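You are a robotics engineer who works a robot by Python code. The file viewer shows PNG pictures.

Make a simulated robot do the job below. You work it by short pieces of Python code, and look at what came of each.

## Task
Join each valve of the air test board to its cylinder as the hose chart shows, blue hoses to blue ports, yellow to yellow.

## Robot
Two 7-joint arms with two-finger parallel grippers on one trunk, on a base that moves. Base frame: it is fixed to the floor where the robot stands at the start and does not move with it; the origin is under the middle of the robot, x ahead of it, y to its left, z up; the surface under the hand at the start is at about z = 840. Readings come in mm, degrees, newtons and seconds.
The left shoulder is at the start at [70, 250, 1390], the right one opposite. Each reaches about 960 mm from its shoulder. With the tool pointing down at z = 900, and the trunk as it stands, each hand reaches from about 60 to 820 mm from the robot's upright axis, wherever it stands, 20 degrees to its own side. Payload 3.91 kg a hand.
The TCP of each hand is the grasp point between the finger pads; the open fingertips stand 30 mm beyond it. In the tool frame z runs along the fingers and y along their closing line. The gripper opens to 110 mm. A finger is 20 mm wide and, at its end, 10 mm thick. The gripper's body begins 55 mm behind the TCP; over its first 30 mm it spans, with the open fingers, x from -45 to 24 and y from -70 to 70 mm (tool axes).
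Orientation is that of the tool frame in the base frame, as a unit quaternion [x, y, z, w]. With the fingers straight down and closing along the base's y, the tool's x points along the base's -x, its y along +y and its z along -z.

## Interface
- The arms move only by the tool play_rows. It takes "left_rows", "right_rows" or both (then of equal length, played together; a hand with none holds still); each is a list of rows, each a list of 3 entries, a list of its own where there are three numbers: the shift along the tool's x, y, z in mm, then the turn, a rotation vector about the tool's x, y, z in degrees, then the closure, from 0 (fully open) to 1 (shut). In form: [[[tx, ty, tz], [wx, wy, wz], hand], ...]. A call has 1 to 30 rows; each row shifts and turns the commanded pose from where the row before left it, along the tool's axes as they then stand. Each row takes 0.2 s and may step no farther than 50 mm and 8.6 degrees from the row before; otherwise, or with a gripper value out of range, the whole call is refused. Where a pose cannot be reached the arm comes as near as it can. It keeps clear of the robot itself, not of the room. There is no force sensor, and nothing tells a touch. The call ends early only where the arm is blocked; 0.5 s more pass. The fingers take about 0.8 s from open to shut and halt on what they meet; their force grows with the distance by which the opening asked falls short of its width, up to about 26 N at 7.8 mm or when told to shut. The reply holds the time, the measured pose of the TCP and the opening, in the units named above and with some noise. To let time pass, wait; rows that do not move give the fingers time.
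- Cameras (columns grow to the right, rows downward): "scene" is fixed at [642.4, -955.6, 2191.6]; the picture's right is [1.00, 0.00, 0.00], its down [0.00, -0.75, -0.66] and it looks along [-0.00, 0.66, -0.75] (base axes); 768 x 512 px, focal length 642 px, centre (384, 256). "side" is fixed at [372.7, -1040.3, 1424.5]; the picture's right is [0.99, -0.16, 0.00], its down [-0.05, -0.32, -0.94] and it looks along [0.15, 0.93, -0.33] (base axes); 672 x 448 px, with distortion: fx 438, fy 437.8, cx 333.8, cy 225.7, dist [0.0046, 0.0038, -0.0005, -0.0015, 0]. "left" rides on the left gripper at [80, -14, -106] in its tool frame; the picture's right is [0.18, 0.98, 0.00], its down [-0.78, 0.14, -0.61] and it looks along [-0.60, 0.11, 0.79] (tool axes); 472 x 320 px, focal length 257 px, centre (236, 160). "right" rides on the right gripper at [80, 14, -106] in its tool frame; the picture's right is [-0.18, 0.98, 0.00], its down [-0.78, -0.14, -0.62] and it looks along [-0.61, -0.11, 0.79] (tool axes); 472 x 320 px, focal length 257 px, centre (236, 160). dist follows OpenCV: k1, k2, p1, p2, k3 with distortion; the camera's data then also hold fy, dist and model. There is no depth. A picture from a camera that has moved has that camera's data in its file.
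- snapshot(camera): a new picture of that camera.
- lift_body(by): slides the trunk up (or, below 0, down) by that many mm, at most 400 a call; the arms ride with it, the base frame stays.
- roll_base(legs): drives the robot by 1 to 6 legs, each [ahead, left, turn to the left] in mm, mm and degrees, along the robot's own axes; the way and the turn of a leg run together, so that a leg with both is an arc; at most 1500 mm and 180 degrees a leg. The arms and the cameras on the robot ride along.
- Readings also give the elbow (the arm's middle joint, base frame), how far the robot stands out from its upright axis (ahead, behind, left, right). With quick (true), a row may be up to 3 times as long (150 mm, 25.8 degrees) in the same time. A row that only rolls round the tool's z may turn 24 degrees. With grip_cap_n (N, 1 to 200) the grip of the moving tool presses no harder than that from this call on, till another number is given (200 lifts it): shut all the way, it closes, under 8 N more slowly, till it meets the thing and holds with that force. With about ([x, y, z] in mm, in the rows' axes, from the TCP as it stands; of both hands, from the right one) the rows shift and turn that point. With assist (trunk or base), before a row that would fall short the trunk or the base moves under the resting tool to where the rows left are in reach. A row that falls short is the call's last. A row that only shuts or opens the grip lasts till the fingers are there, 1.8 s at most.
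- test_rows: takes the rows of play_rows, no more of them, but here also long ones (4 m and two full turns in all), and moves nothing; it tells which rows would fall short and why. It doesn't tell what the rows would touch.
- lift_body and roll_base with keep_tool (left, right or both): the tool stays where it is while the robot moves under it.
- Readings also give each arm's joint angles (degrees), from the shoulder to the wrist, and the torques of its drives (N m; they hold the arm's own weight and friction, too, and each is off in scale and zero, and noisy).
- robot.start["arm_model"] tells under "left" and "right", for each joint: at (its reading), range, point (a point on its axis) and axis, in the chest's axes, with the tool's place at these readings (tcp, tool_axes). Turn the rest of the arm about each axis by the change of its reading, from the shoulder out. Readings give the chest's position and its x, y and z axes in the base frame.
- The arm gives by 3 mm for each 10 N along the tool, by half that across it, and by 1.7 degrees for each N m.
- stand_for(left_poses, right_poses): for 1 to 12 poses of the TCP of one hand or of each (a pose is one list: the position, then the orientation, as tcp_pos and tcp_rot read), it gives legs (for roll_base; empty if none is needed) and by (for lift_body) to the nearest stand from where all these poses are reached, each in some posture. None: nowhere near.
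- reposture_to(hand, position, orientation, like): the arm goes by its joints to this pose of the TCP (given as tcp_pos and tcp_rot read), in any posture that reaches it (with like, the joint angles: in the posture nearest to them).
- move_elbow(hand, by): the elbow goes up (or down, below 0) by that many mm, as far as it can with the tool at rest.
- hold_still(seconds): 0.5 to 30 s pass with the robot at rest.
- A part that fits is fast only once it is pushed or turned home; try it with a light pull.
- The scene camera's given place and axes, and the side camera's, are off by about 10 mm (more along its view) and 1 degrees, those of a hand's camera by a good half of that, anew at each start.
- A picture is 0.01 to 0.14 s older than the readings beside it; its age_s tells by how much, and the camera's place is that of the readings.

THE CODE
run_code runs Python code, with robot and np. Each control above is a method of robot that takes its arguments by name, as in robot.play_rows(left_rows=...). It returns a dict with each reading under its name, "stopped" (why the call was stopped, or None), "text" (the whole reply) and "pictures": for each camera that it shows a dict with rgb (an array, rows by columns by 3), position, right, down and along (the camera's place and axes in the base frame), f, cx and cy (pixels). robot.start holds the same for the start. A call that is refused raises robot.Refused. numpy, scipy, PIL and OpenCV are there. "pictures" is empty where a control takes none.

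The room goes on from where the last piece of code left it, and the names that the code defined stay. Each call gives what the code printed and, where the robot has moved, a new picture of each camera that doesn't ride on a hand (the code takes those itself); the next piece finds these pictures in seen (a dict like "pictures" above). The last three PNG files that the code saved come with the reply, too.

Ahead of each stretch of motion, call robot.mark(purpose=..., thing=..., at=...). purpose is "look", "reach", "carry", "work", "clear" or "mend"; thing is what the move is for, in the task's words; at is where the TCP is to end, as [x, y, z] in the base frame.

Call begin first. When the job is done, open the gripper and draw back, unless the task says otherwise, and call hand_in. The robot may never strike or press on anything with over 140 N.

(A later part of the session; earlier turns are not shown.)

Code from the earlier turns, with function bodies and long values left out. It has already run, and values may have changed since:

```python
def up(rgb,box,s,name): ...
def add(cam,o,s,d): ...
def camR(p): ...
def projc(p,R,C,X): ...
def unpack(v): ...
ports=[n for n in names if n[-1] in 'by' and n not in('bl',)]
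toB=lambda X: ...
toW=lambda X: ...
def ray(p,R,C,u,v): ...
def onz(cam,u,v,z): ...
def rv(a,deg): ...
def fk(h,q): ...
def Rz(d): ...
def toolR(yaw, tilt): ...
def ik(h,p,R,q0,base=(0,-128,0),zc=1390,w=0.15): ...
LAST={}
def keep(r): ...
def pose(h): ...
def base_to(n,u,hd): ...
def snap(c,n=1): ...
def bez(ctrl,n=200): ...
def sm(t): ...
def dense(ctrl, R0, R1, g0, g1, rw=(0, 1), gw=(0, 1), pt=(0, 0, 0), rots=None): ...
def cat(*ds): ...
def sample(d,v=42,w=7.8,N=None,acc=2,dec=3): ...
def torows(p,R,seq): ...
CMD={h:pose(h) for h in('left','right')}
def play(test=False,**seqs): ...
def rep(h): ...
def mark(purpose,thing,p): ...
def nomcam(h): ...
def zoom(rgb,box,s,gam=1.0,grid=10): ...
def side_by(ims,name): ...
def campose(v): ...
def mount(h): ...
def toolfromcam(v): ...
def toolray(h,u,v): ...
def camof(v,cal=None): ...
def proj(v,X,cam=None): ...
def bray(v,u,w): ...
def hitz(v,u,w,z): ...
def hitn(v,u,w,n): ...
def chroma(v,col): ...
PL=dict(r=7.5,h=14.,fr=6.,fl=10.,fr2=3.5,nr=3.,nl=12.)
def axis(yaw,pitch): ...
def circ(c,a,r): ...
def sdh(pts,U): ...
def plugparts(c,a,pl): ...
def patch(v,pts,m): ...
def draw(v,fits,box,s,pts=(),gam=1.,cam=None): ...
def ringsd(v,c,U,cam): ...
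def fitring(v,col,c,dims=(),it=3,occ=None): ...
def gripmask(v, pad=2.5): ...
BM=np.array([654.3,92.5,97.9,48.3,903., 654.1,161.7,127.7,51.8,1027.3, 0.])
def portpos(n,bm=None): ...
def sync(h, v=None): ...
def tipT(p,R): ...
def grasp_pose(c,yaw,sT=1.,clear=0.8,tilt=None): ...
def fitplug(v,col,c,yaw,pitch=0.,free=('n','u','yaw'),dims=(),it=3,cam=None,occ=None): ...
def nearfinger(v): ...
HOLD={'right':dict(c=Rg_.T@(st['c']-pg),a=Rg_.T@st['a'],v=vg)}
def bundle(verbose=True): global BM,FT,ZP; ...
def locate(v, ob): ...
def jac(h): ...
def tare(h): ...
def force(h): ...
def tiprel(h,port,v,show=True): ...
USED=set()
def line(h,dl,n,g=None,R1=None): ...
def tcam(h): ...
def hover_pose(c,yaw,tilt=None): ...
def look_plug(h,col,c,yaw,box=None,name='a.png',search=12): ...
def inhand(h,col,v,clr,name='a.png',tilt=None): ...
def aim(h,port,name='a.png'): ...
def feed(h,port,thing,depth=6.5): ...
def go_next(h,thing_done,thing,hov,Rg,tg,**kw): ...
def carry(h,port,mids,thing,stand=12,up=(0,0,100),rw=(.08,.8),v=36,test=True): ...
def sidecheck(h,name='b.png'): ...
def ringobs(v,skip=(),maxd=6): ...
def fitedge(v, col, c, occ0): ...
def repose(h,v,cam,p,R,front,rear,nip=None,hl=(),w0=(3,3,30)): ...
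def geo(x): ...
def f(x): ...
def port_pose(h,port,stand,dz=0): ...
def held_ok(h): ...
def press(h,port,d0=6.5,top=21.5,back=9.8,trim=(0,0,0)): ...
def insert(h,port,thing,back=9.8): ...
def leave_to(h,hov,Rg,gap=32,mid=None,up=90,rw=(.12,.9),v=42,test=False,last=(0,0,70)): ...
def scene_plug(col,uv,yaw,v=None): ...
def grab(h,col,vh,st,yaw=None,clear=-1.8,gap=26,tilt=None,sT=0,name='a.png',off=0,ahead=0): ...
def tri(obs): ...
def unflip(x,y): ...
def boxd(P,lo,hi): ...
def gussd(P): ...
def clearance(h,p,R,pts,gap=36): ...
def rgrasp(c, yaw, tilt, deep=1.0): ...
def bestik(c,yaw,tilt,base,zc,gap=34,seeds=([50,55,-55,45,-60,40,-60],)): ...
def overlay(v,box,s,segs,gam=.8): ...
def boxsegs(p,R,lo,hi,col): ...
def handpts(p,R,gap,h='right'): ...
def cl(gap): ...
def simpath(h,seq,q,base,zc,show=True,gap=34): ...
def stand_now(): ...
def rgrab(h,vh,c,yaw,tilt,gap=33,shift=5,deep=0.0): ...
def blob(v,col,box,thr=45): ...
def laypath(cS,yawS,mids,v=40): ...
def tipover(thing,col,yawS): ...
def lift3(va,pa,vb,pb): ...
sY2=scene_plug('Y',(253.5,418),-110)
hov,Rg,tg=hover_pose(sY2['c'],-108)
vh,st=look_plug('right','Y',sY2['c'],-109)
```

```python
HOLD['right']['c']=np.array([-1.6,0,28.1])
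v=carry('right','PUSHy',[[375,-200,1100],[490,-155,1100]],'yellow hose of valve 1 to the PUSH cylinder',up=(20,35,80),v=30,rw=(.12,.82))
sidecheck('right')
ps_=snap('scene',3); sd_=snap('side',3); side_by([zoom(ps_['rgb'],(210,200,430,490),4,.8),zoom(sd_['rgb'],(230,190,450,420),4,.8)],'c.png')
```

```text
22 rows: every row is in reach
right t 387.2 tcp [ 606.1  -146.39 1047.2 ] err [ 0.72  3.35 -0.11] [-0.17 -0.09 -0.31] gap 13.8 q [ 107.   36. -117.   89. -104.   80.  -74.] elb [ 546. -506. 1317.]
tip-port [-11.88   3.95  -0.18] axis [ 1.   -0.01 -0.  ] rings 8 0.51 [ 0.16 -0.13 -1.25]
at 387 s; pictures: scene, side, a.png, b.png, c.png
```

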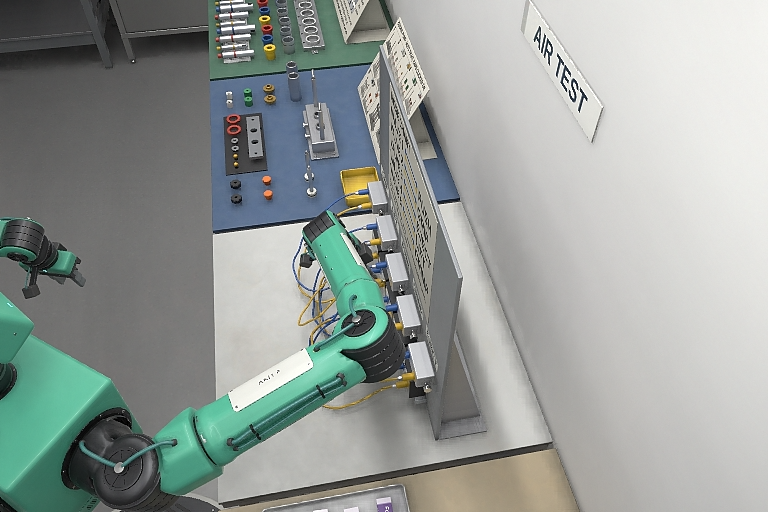

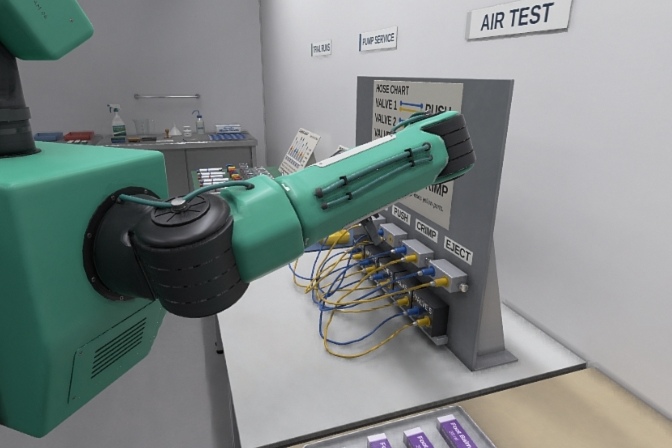

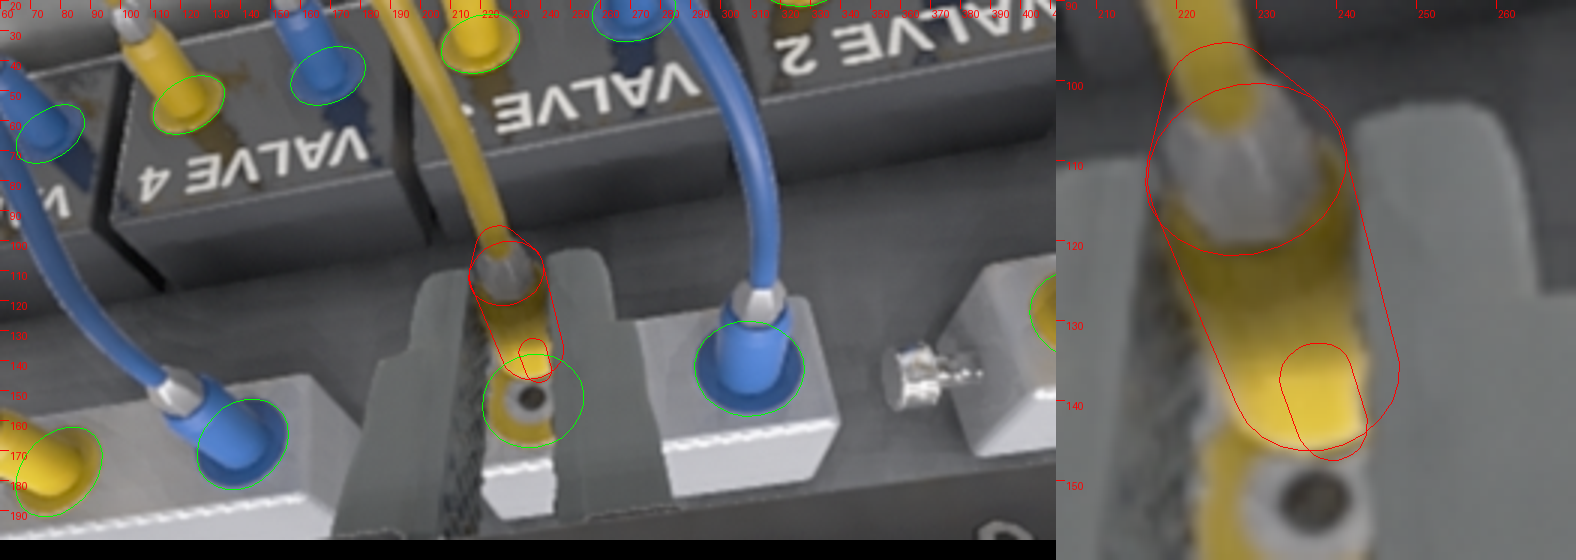

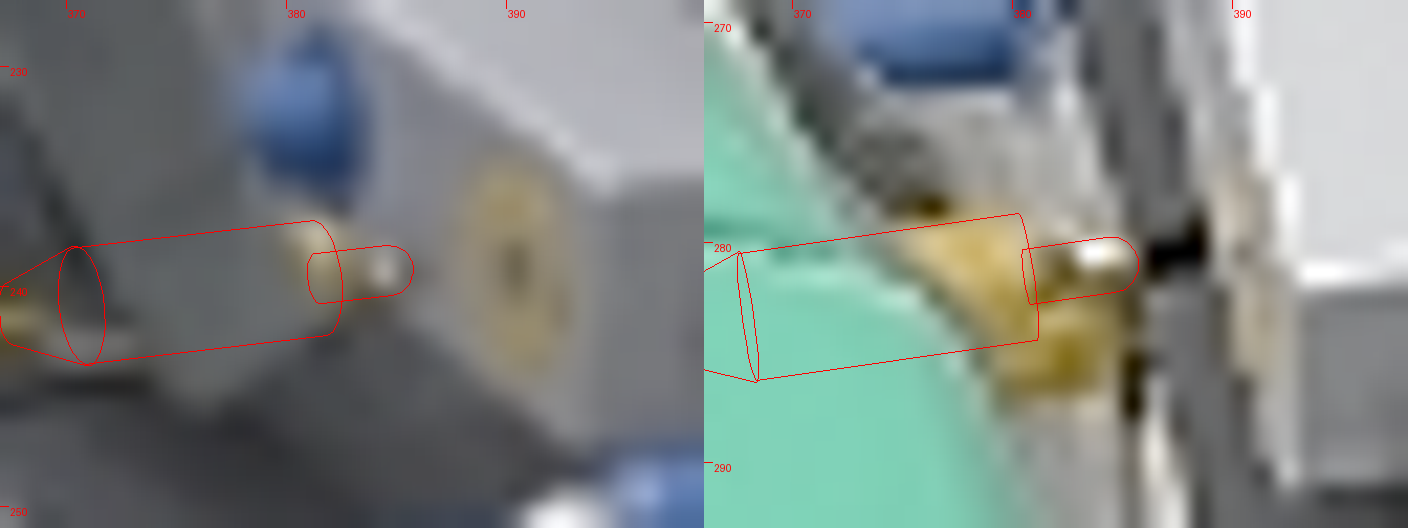

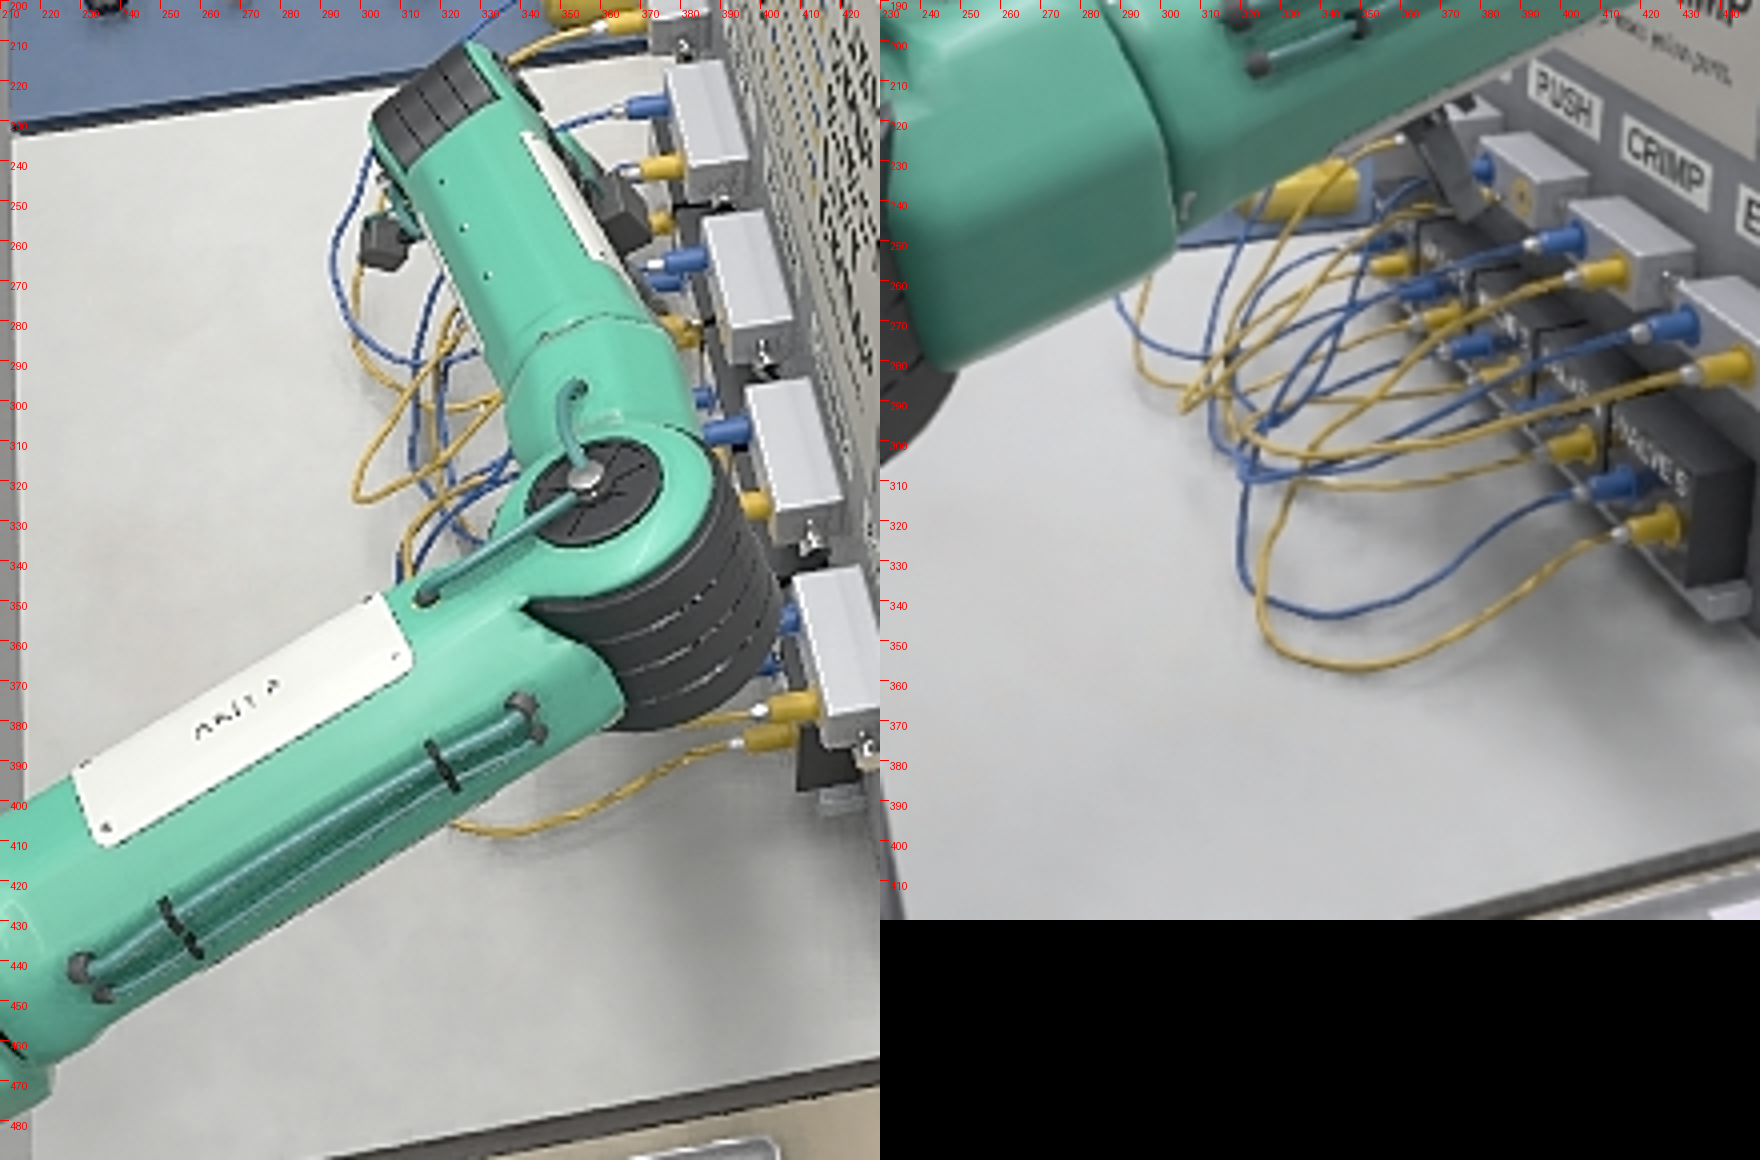

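```python
ok=insert('right','PUSHy','yellow hose of valve 1 into the PUSH yellow port'); print(sorted(USED),len(USED))
```

```text
right t 388.5 tcp [ 623.2  -151.23 1048.1 ] err [-0.68 -1.39  0.79] [-0.16  0.36  0.28] gap 13.8 q [ 106.   37. -117.   87. -104.   78.  -77.] elb [ 552. -511. 1317.]
tip-port [ 4.69  0.24 -0.6 ] axis [ 1.    0.   -0.01] rings 7 0.28 [ 0.07 -1.83 -1.27]
force [ 1.71 -0.77 -1.86]
right t 390.1 tcp [ 630.27 -150.42 1047.6 ] err [ 3.09 -0.44 -0.07] [0.02 0.23 0.44] gap 13.8 q [ 107.   37. -118.   87. -104.   77.  -78.] elb [ 550. -510. 1318.]
tip-port [11.8   0.23 -0.53] axis [ 1.    0.   -0.01] rings 6 0.25 [-0.16 -1.74 -0.01]
force [-1.14 -2.52 -4.07]
HOME
['CRIMPb', 'CRIMPy', 'EJECTb', 'EJECTy', 'GRIPb', 'GRIPy', 'LIFTb', 'LIFTy', 'PUSHb', 'PUSHy', 'V1b', 'V1y', 'V2b', 'V2y', 'V3b', 'V3y', 'V4b', 'V4y', 'V5b', 'V5y'] 20
at 390 s; pictures: scene, side, c.png
```

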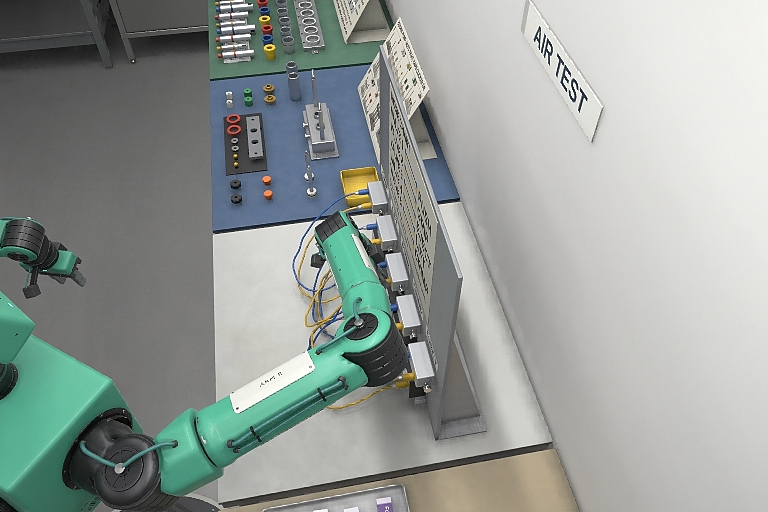

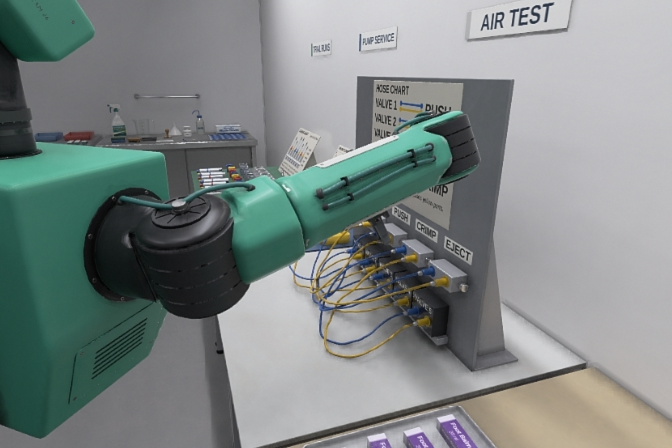

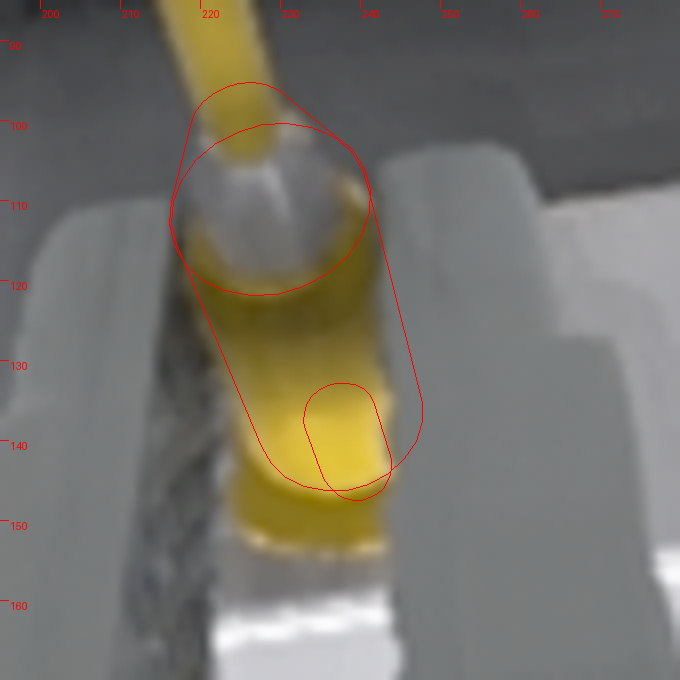

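```python
p0,R0=CMD['right']
pE=np.array([310.,-130,1290]); RE=toolR(0,14)
sq=sample(dense([p0,p0-R0[:,2]*110,pE+[80,0,-20],pE],R0,RE,28,70,rw=(.15,1),gw=(.25,.9)),v=42)
t=play(test=True,right=sq)
if 'every row' in t['text']:
    mark('clear','yellow plug in the PUSH port',pE); play(right=[(p0,R0,28)]+sq)
ps_=snap('scene',6); sd_=snap('side',6); vr=snap('right',4)
mods=[dict(PL,c=portpos(n)-axis(BM[10],0)*15,a=axis(BM[10],0)) for n in ports]
side_by([zoom(ps_['rgb'],(345,180,425,290),10,.8),zoom(ps_['rgb'],(355,285,435,395),10,.8)],'a.png')
side_by([draw(ps_,mods,(345,180,425,290),10,gam=.8),draw(ps_,mods,(355,285,435,395),10,gam=.8)],'b.png')
zoom(vr['rgb'][::-1,::-1].copy(),(0,100,472,320),4,.8,grid=0).save('c.png')
```

```text
12 rows: every row is in reach
right t 393.8 tcp [ 311.32 -137.27 1290.4 ] err [ 1.32 -7.27  0.4 ] [-0.04  0.04  0.12] gap 69.7 q [126.  21. -97.  97. -68. 100. -56.] elb [ 466. -452. 1450.]
at 394 s; pictures: scene, side, a.png, b.png, c.png
```

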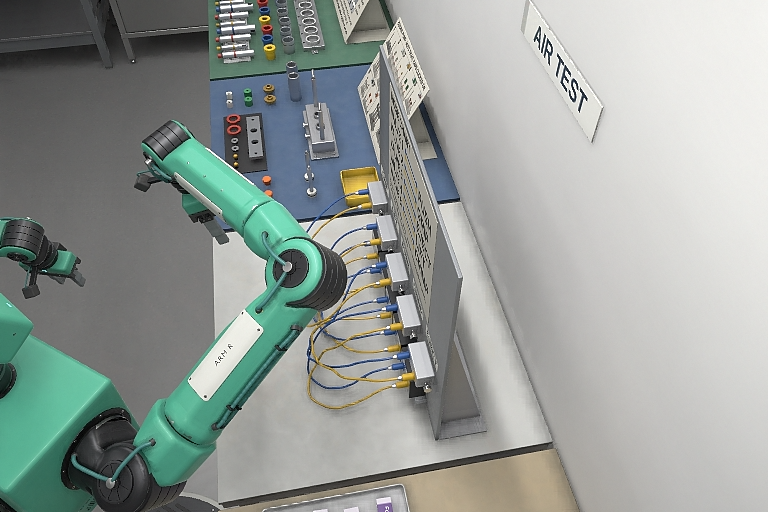

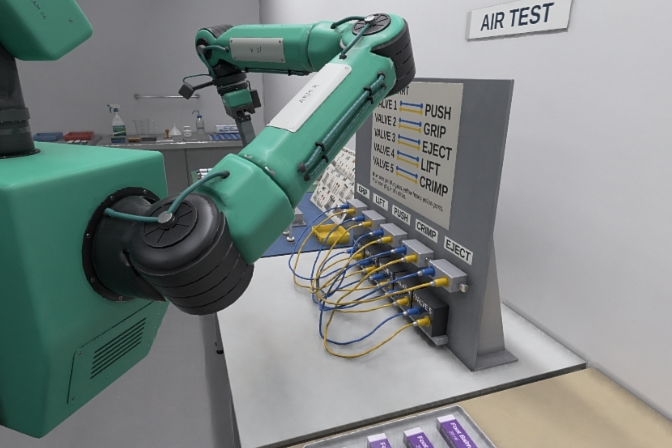

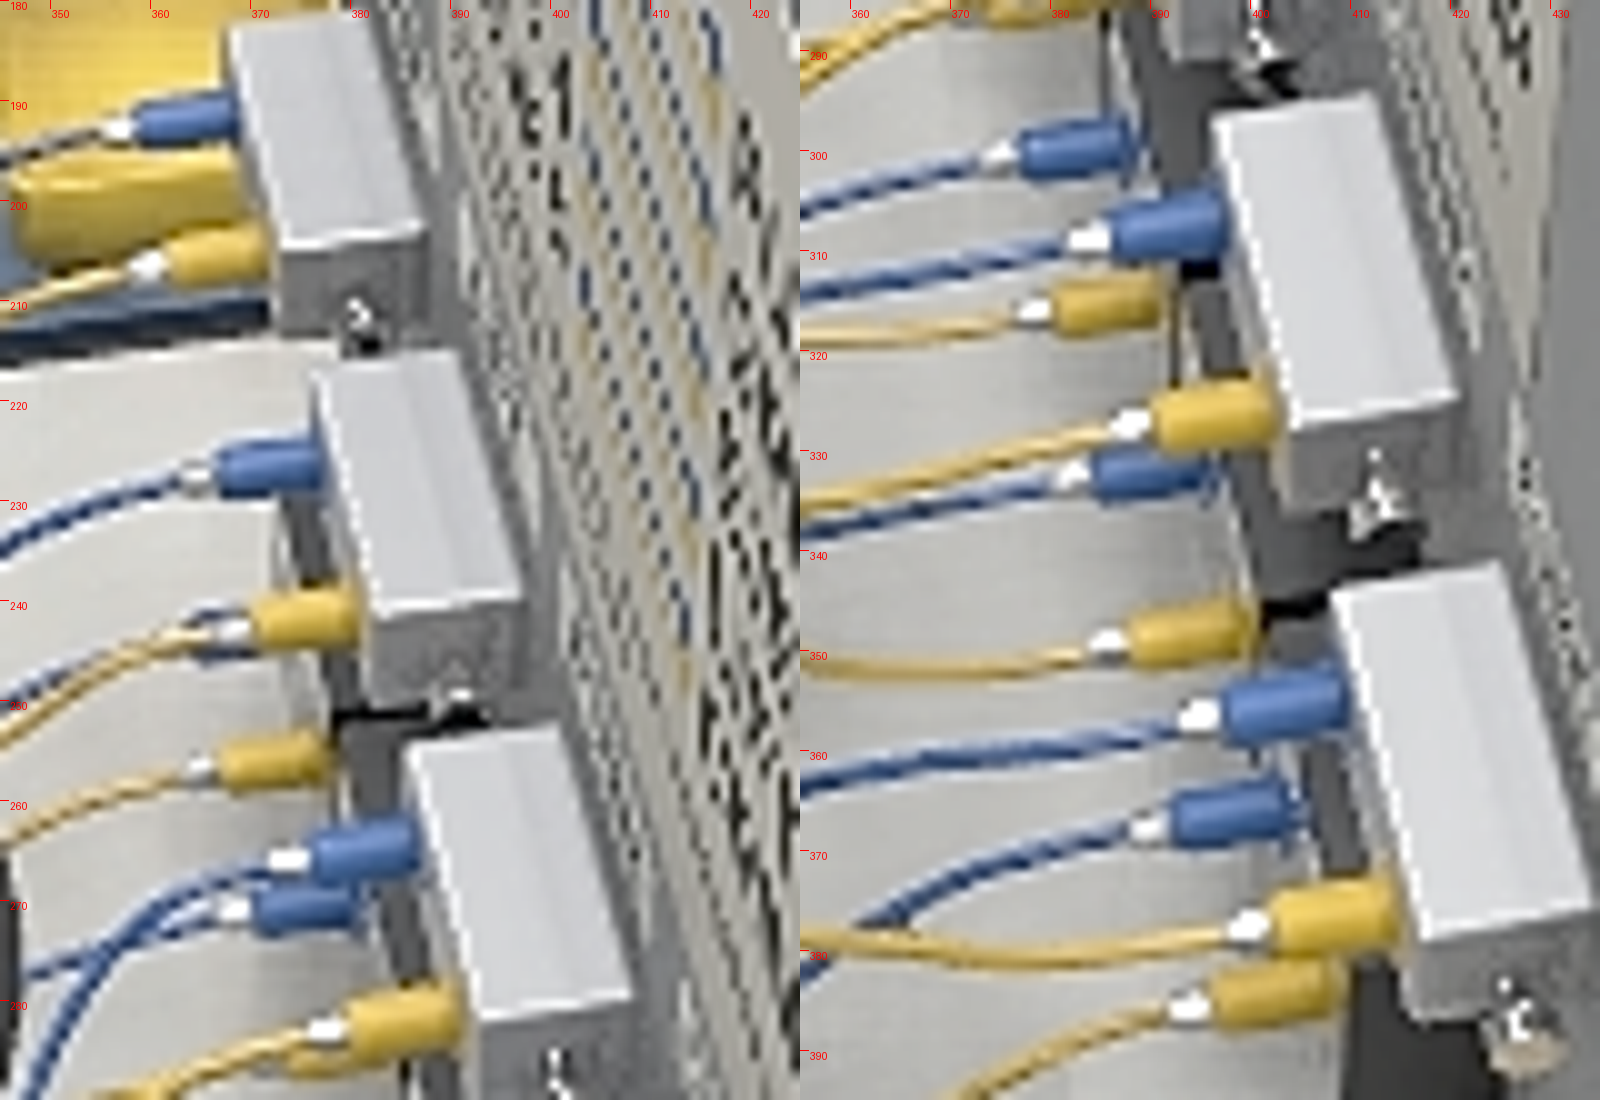

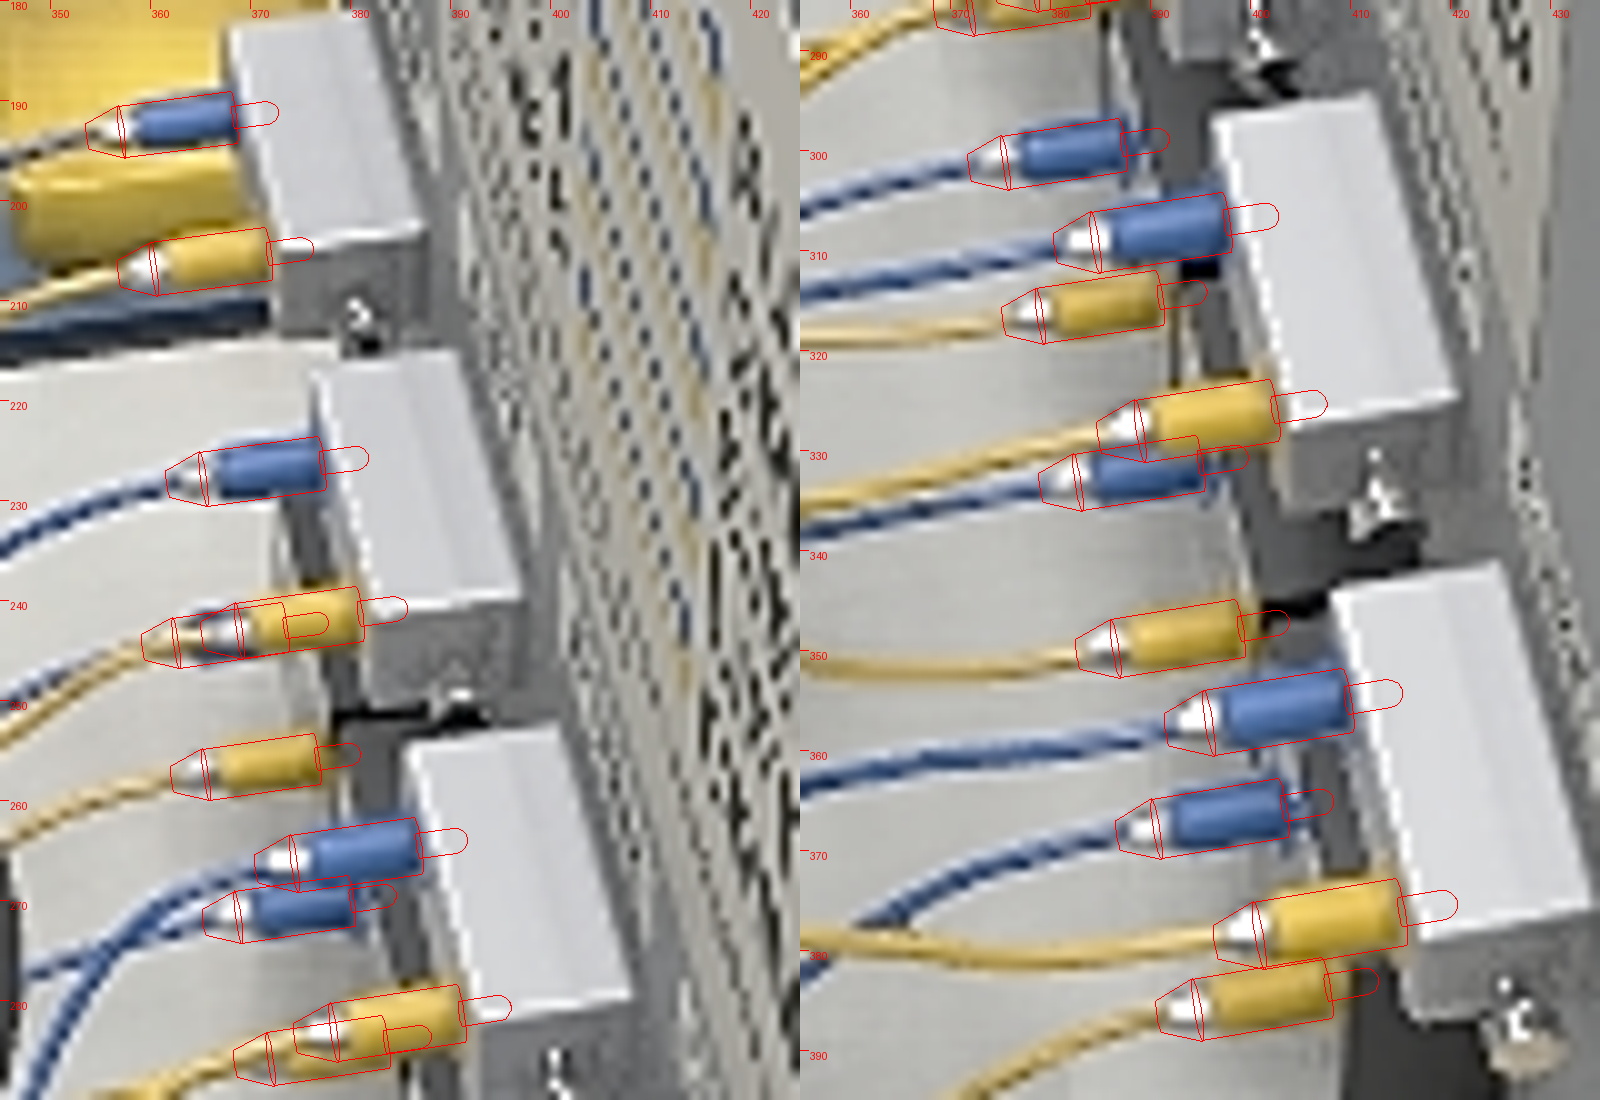

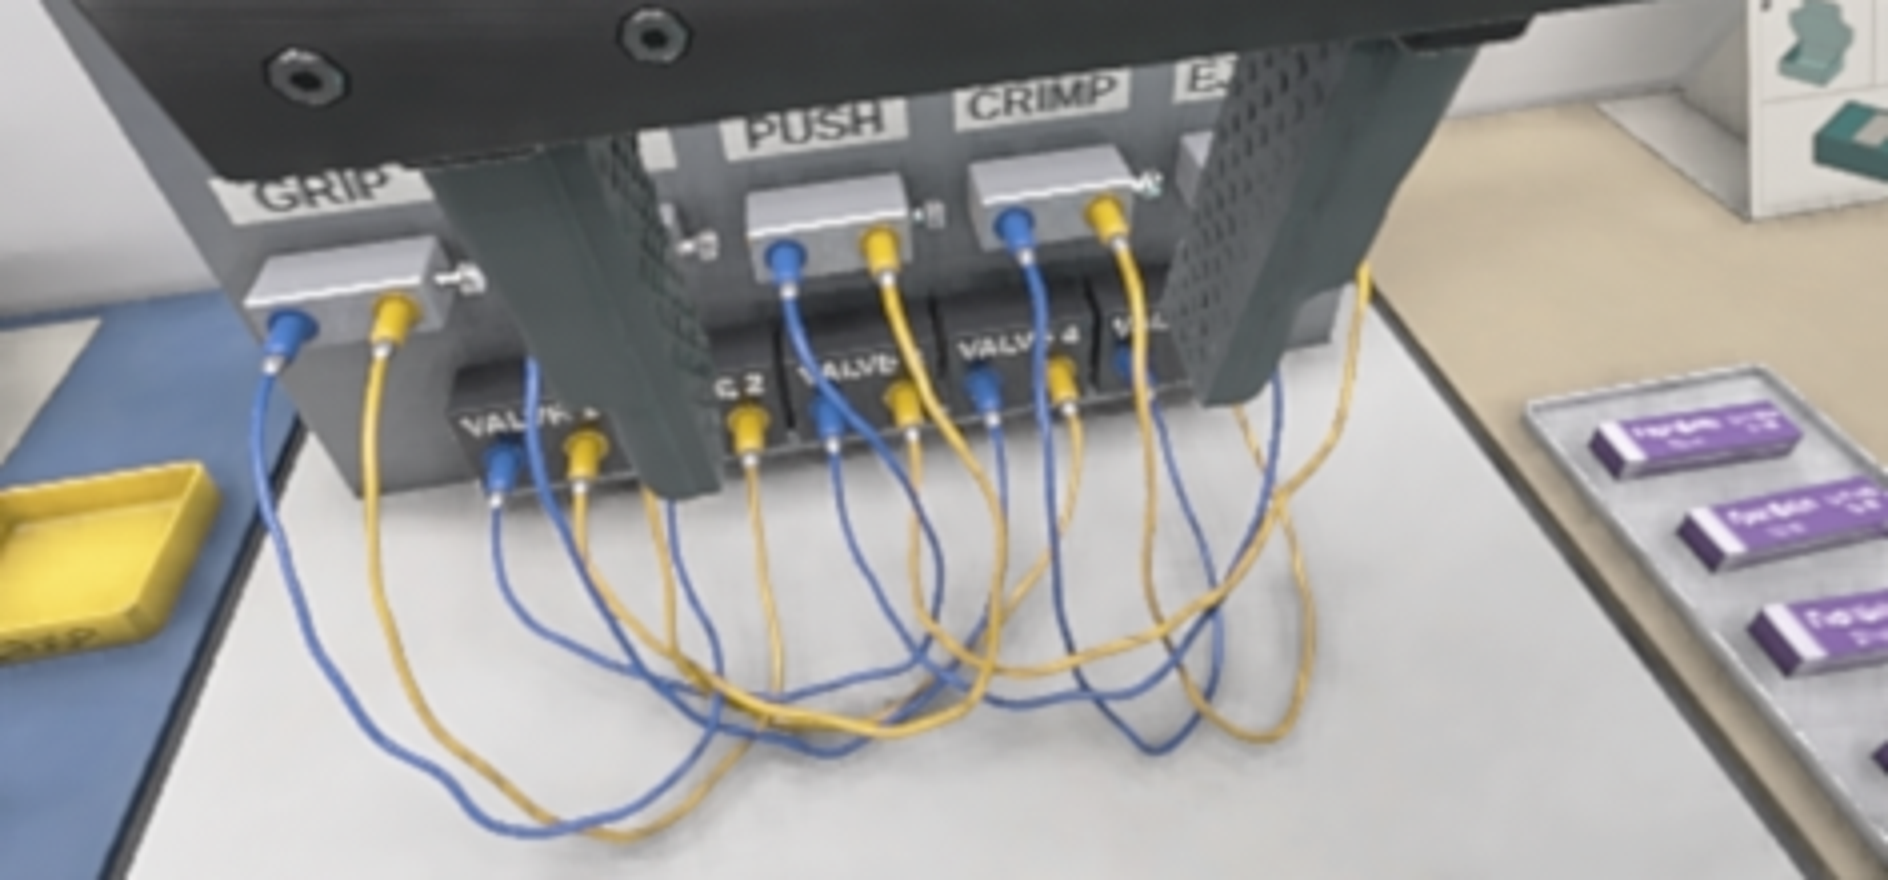

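```python
ob=ringobs(vr,skip=set()) if False else None
side_by([draw(vr,mods,(250,95,380,225),7,gam=.8),draw(sd_,mods,(330,195,460,335),7,gam=.8)],'a.png')
s0=robot.start['pictures']['scene']['rgb']; d0=robot.start['pictures']['side']['rgb']
side_by([zoom(s0,(200,0,600,512),2,.8,grid=0),zoom(ps_['rgb'],(200,0,600,512),2,.8,grid=0)],'b.png')
side_by([zoom(d0,(250,60,620,448),2,.8,grid=0),zoom(sd_['rgb'],(250,60,620,448),2,.8,grid=0)],'c.png')
print(LAST['left_finger_gap'],LAST['right_finger_gap'])
```

```text
39.9 69.7
at 394 s; pictures: a.png, b.png, c.png
```

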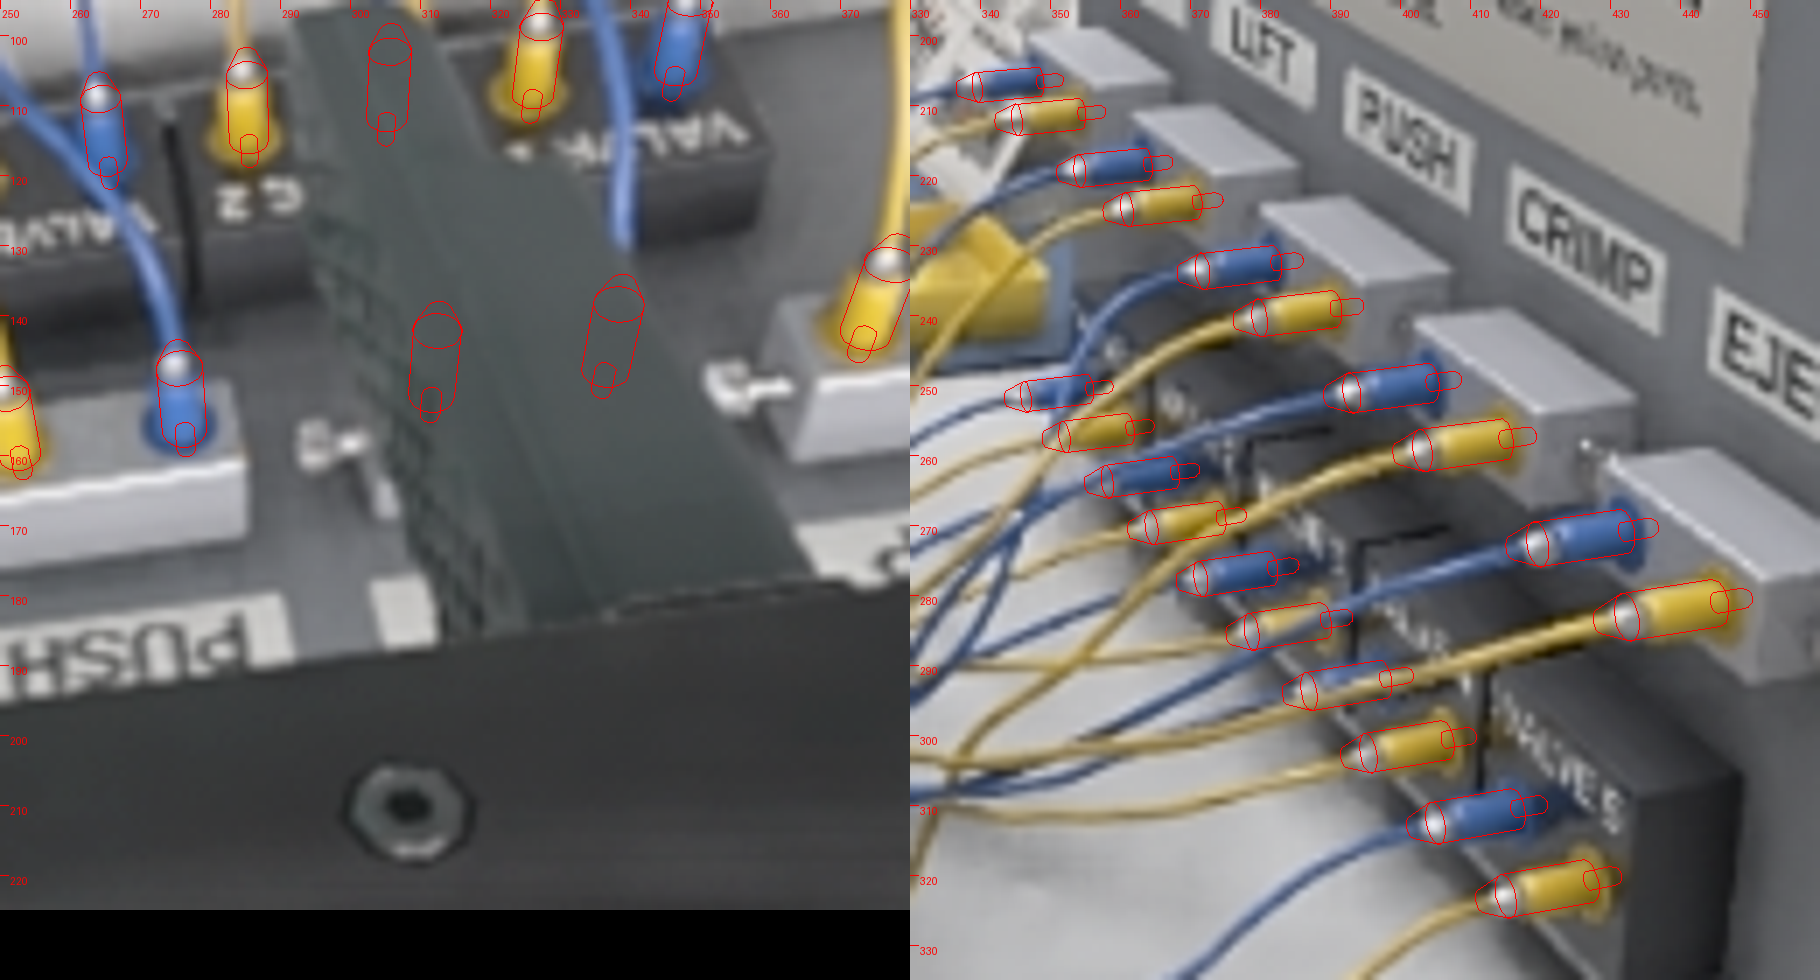

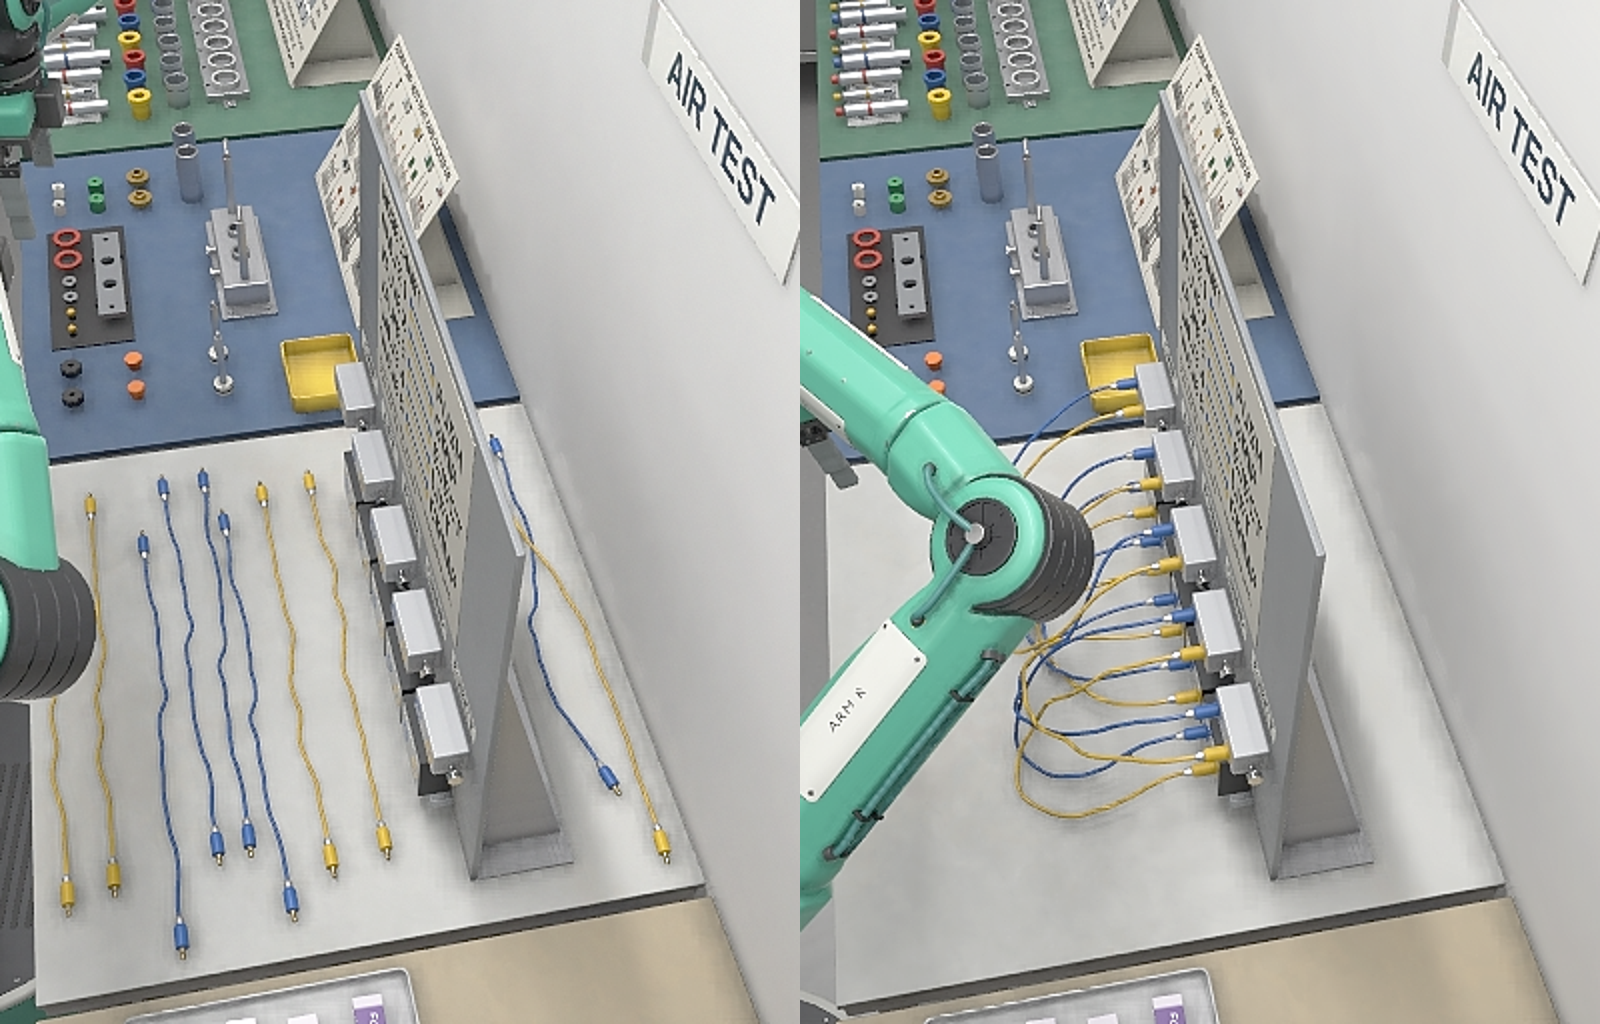

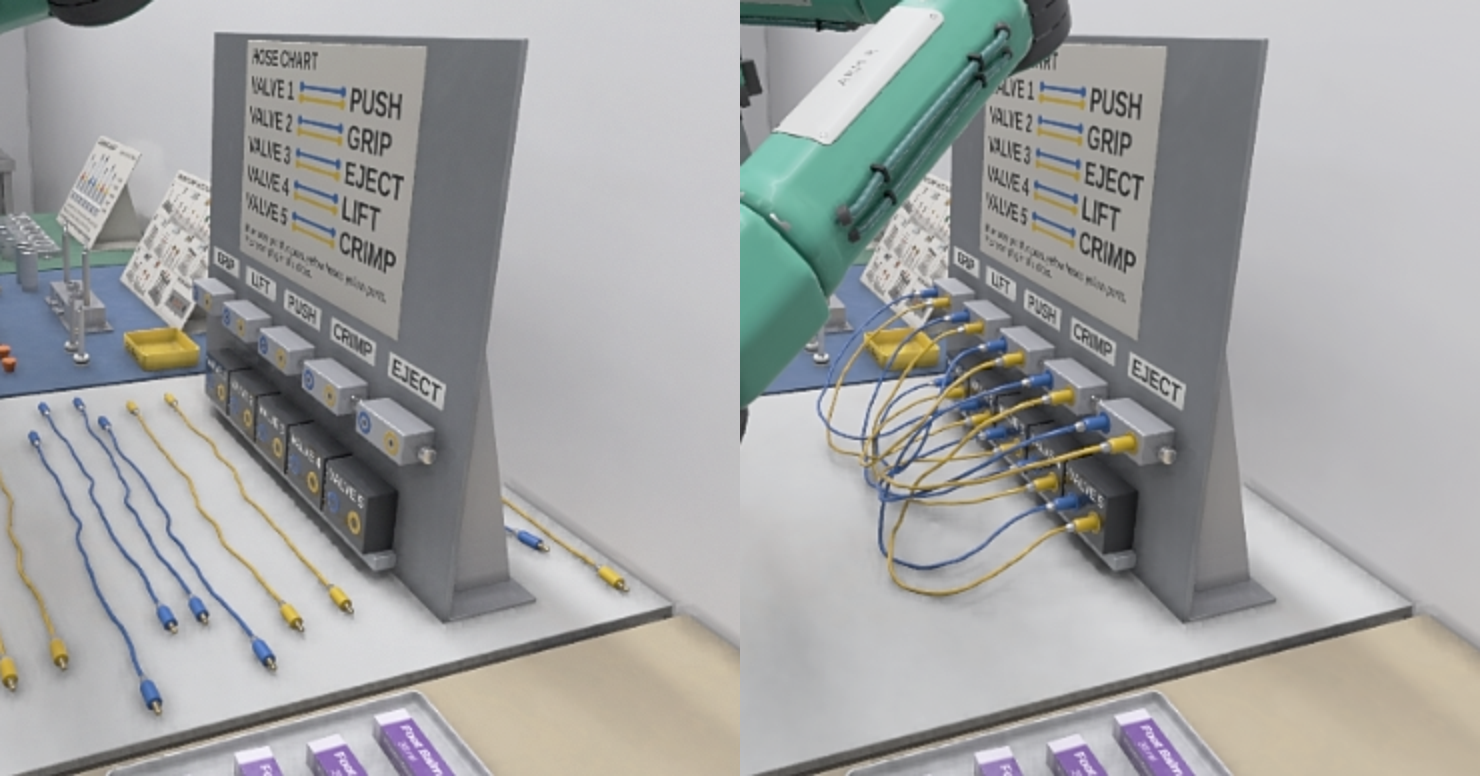

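Request:
hand_in()

```text
Handed in.
```

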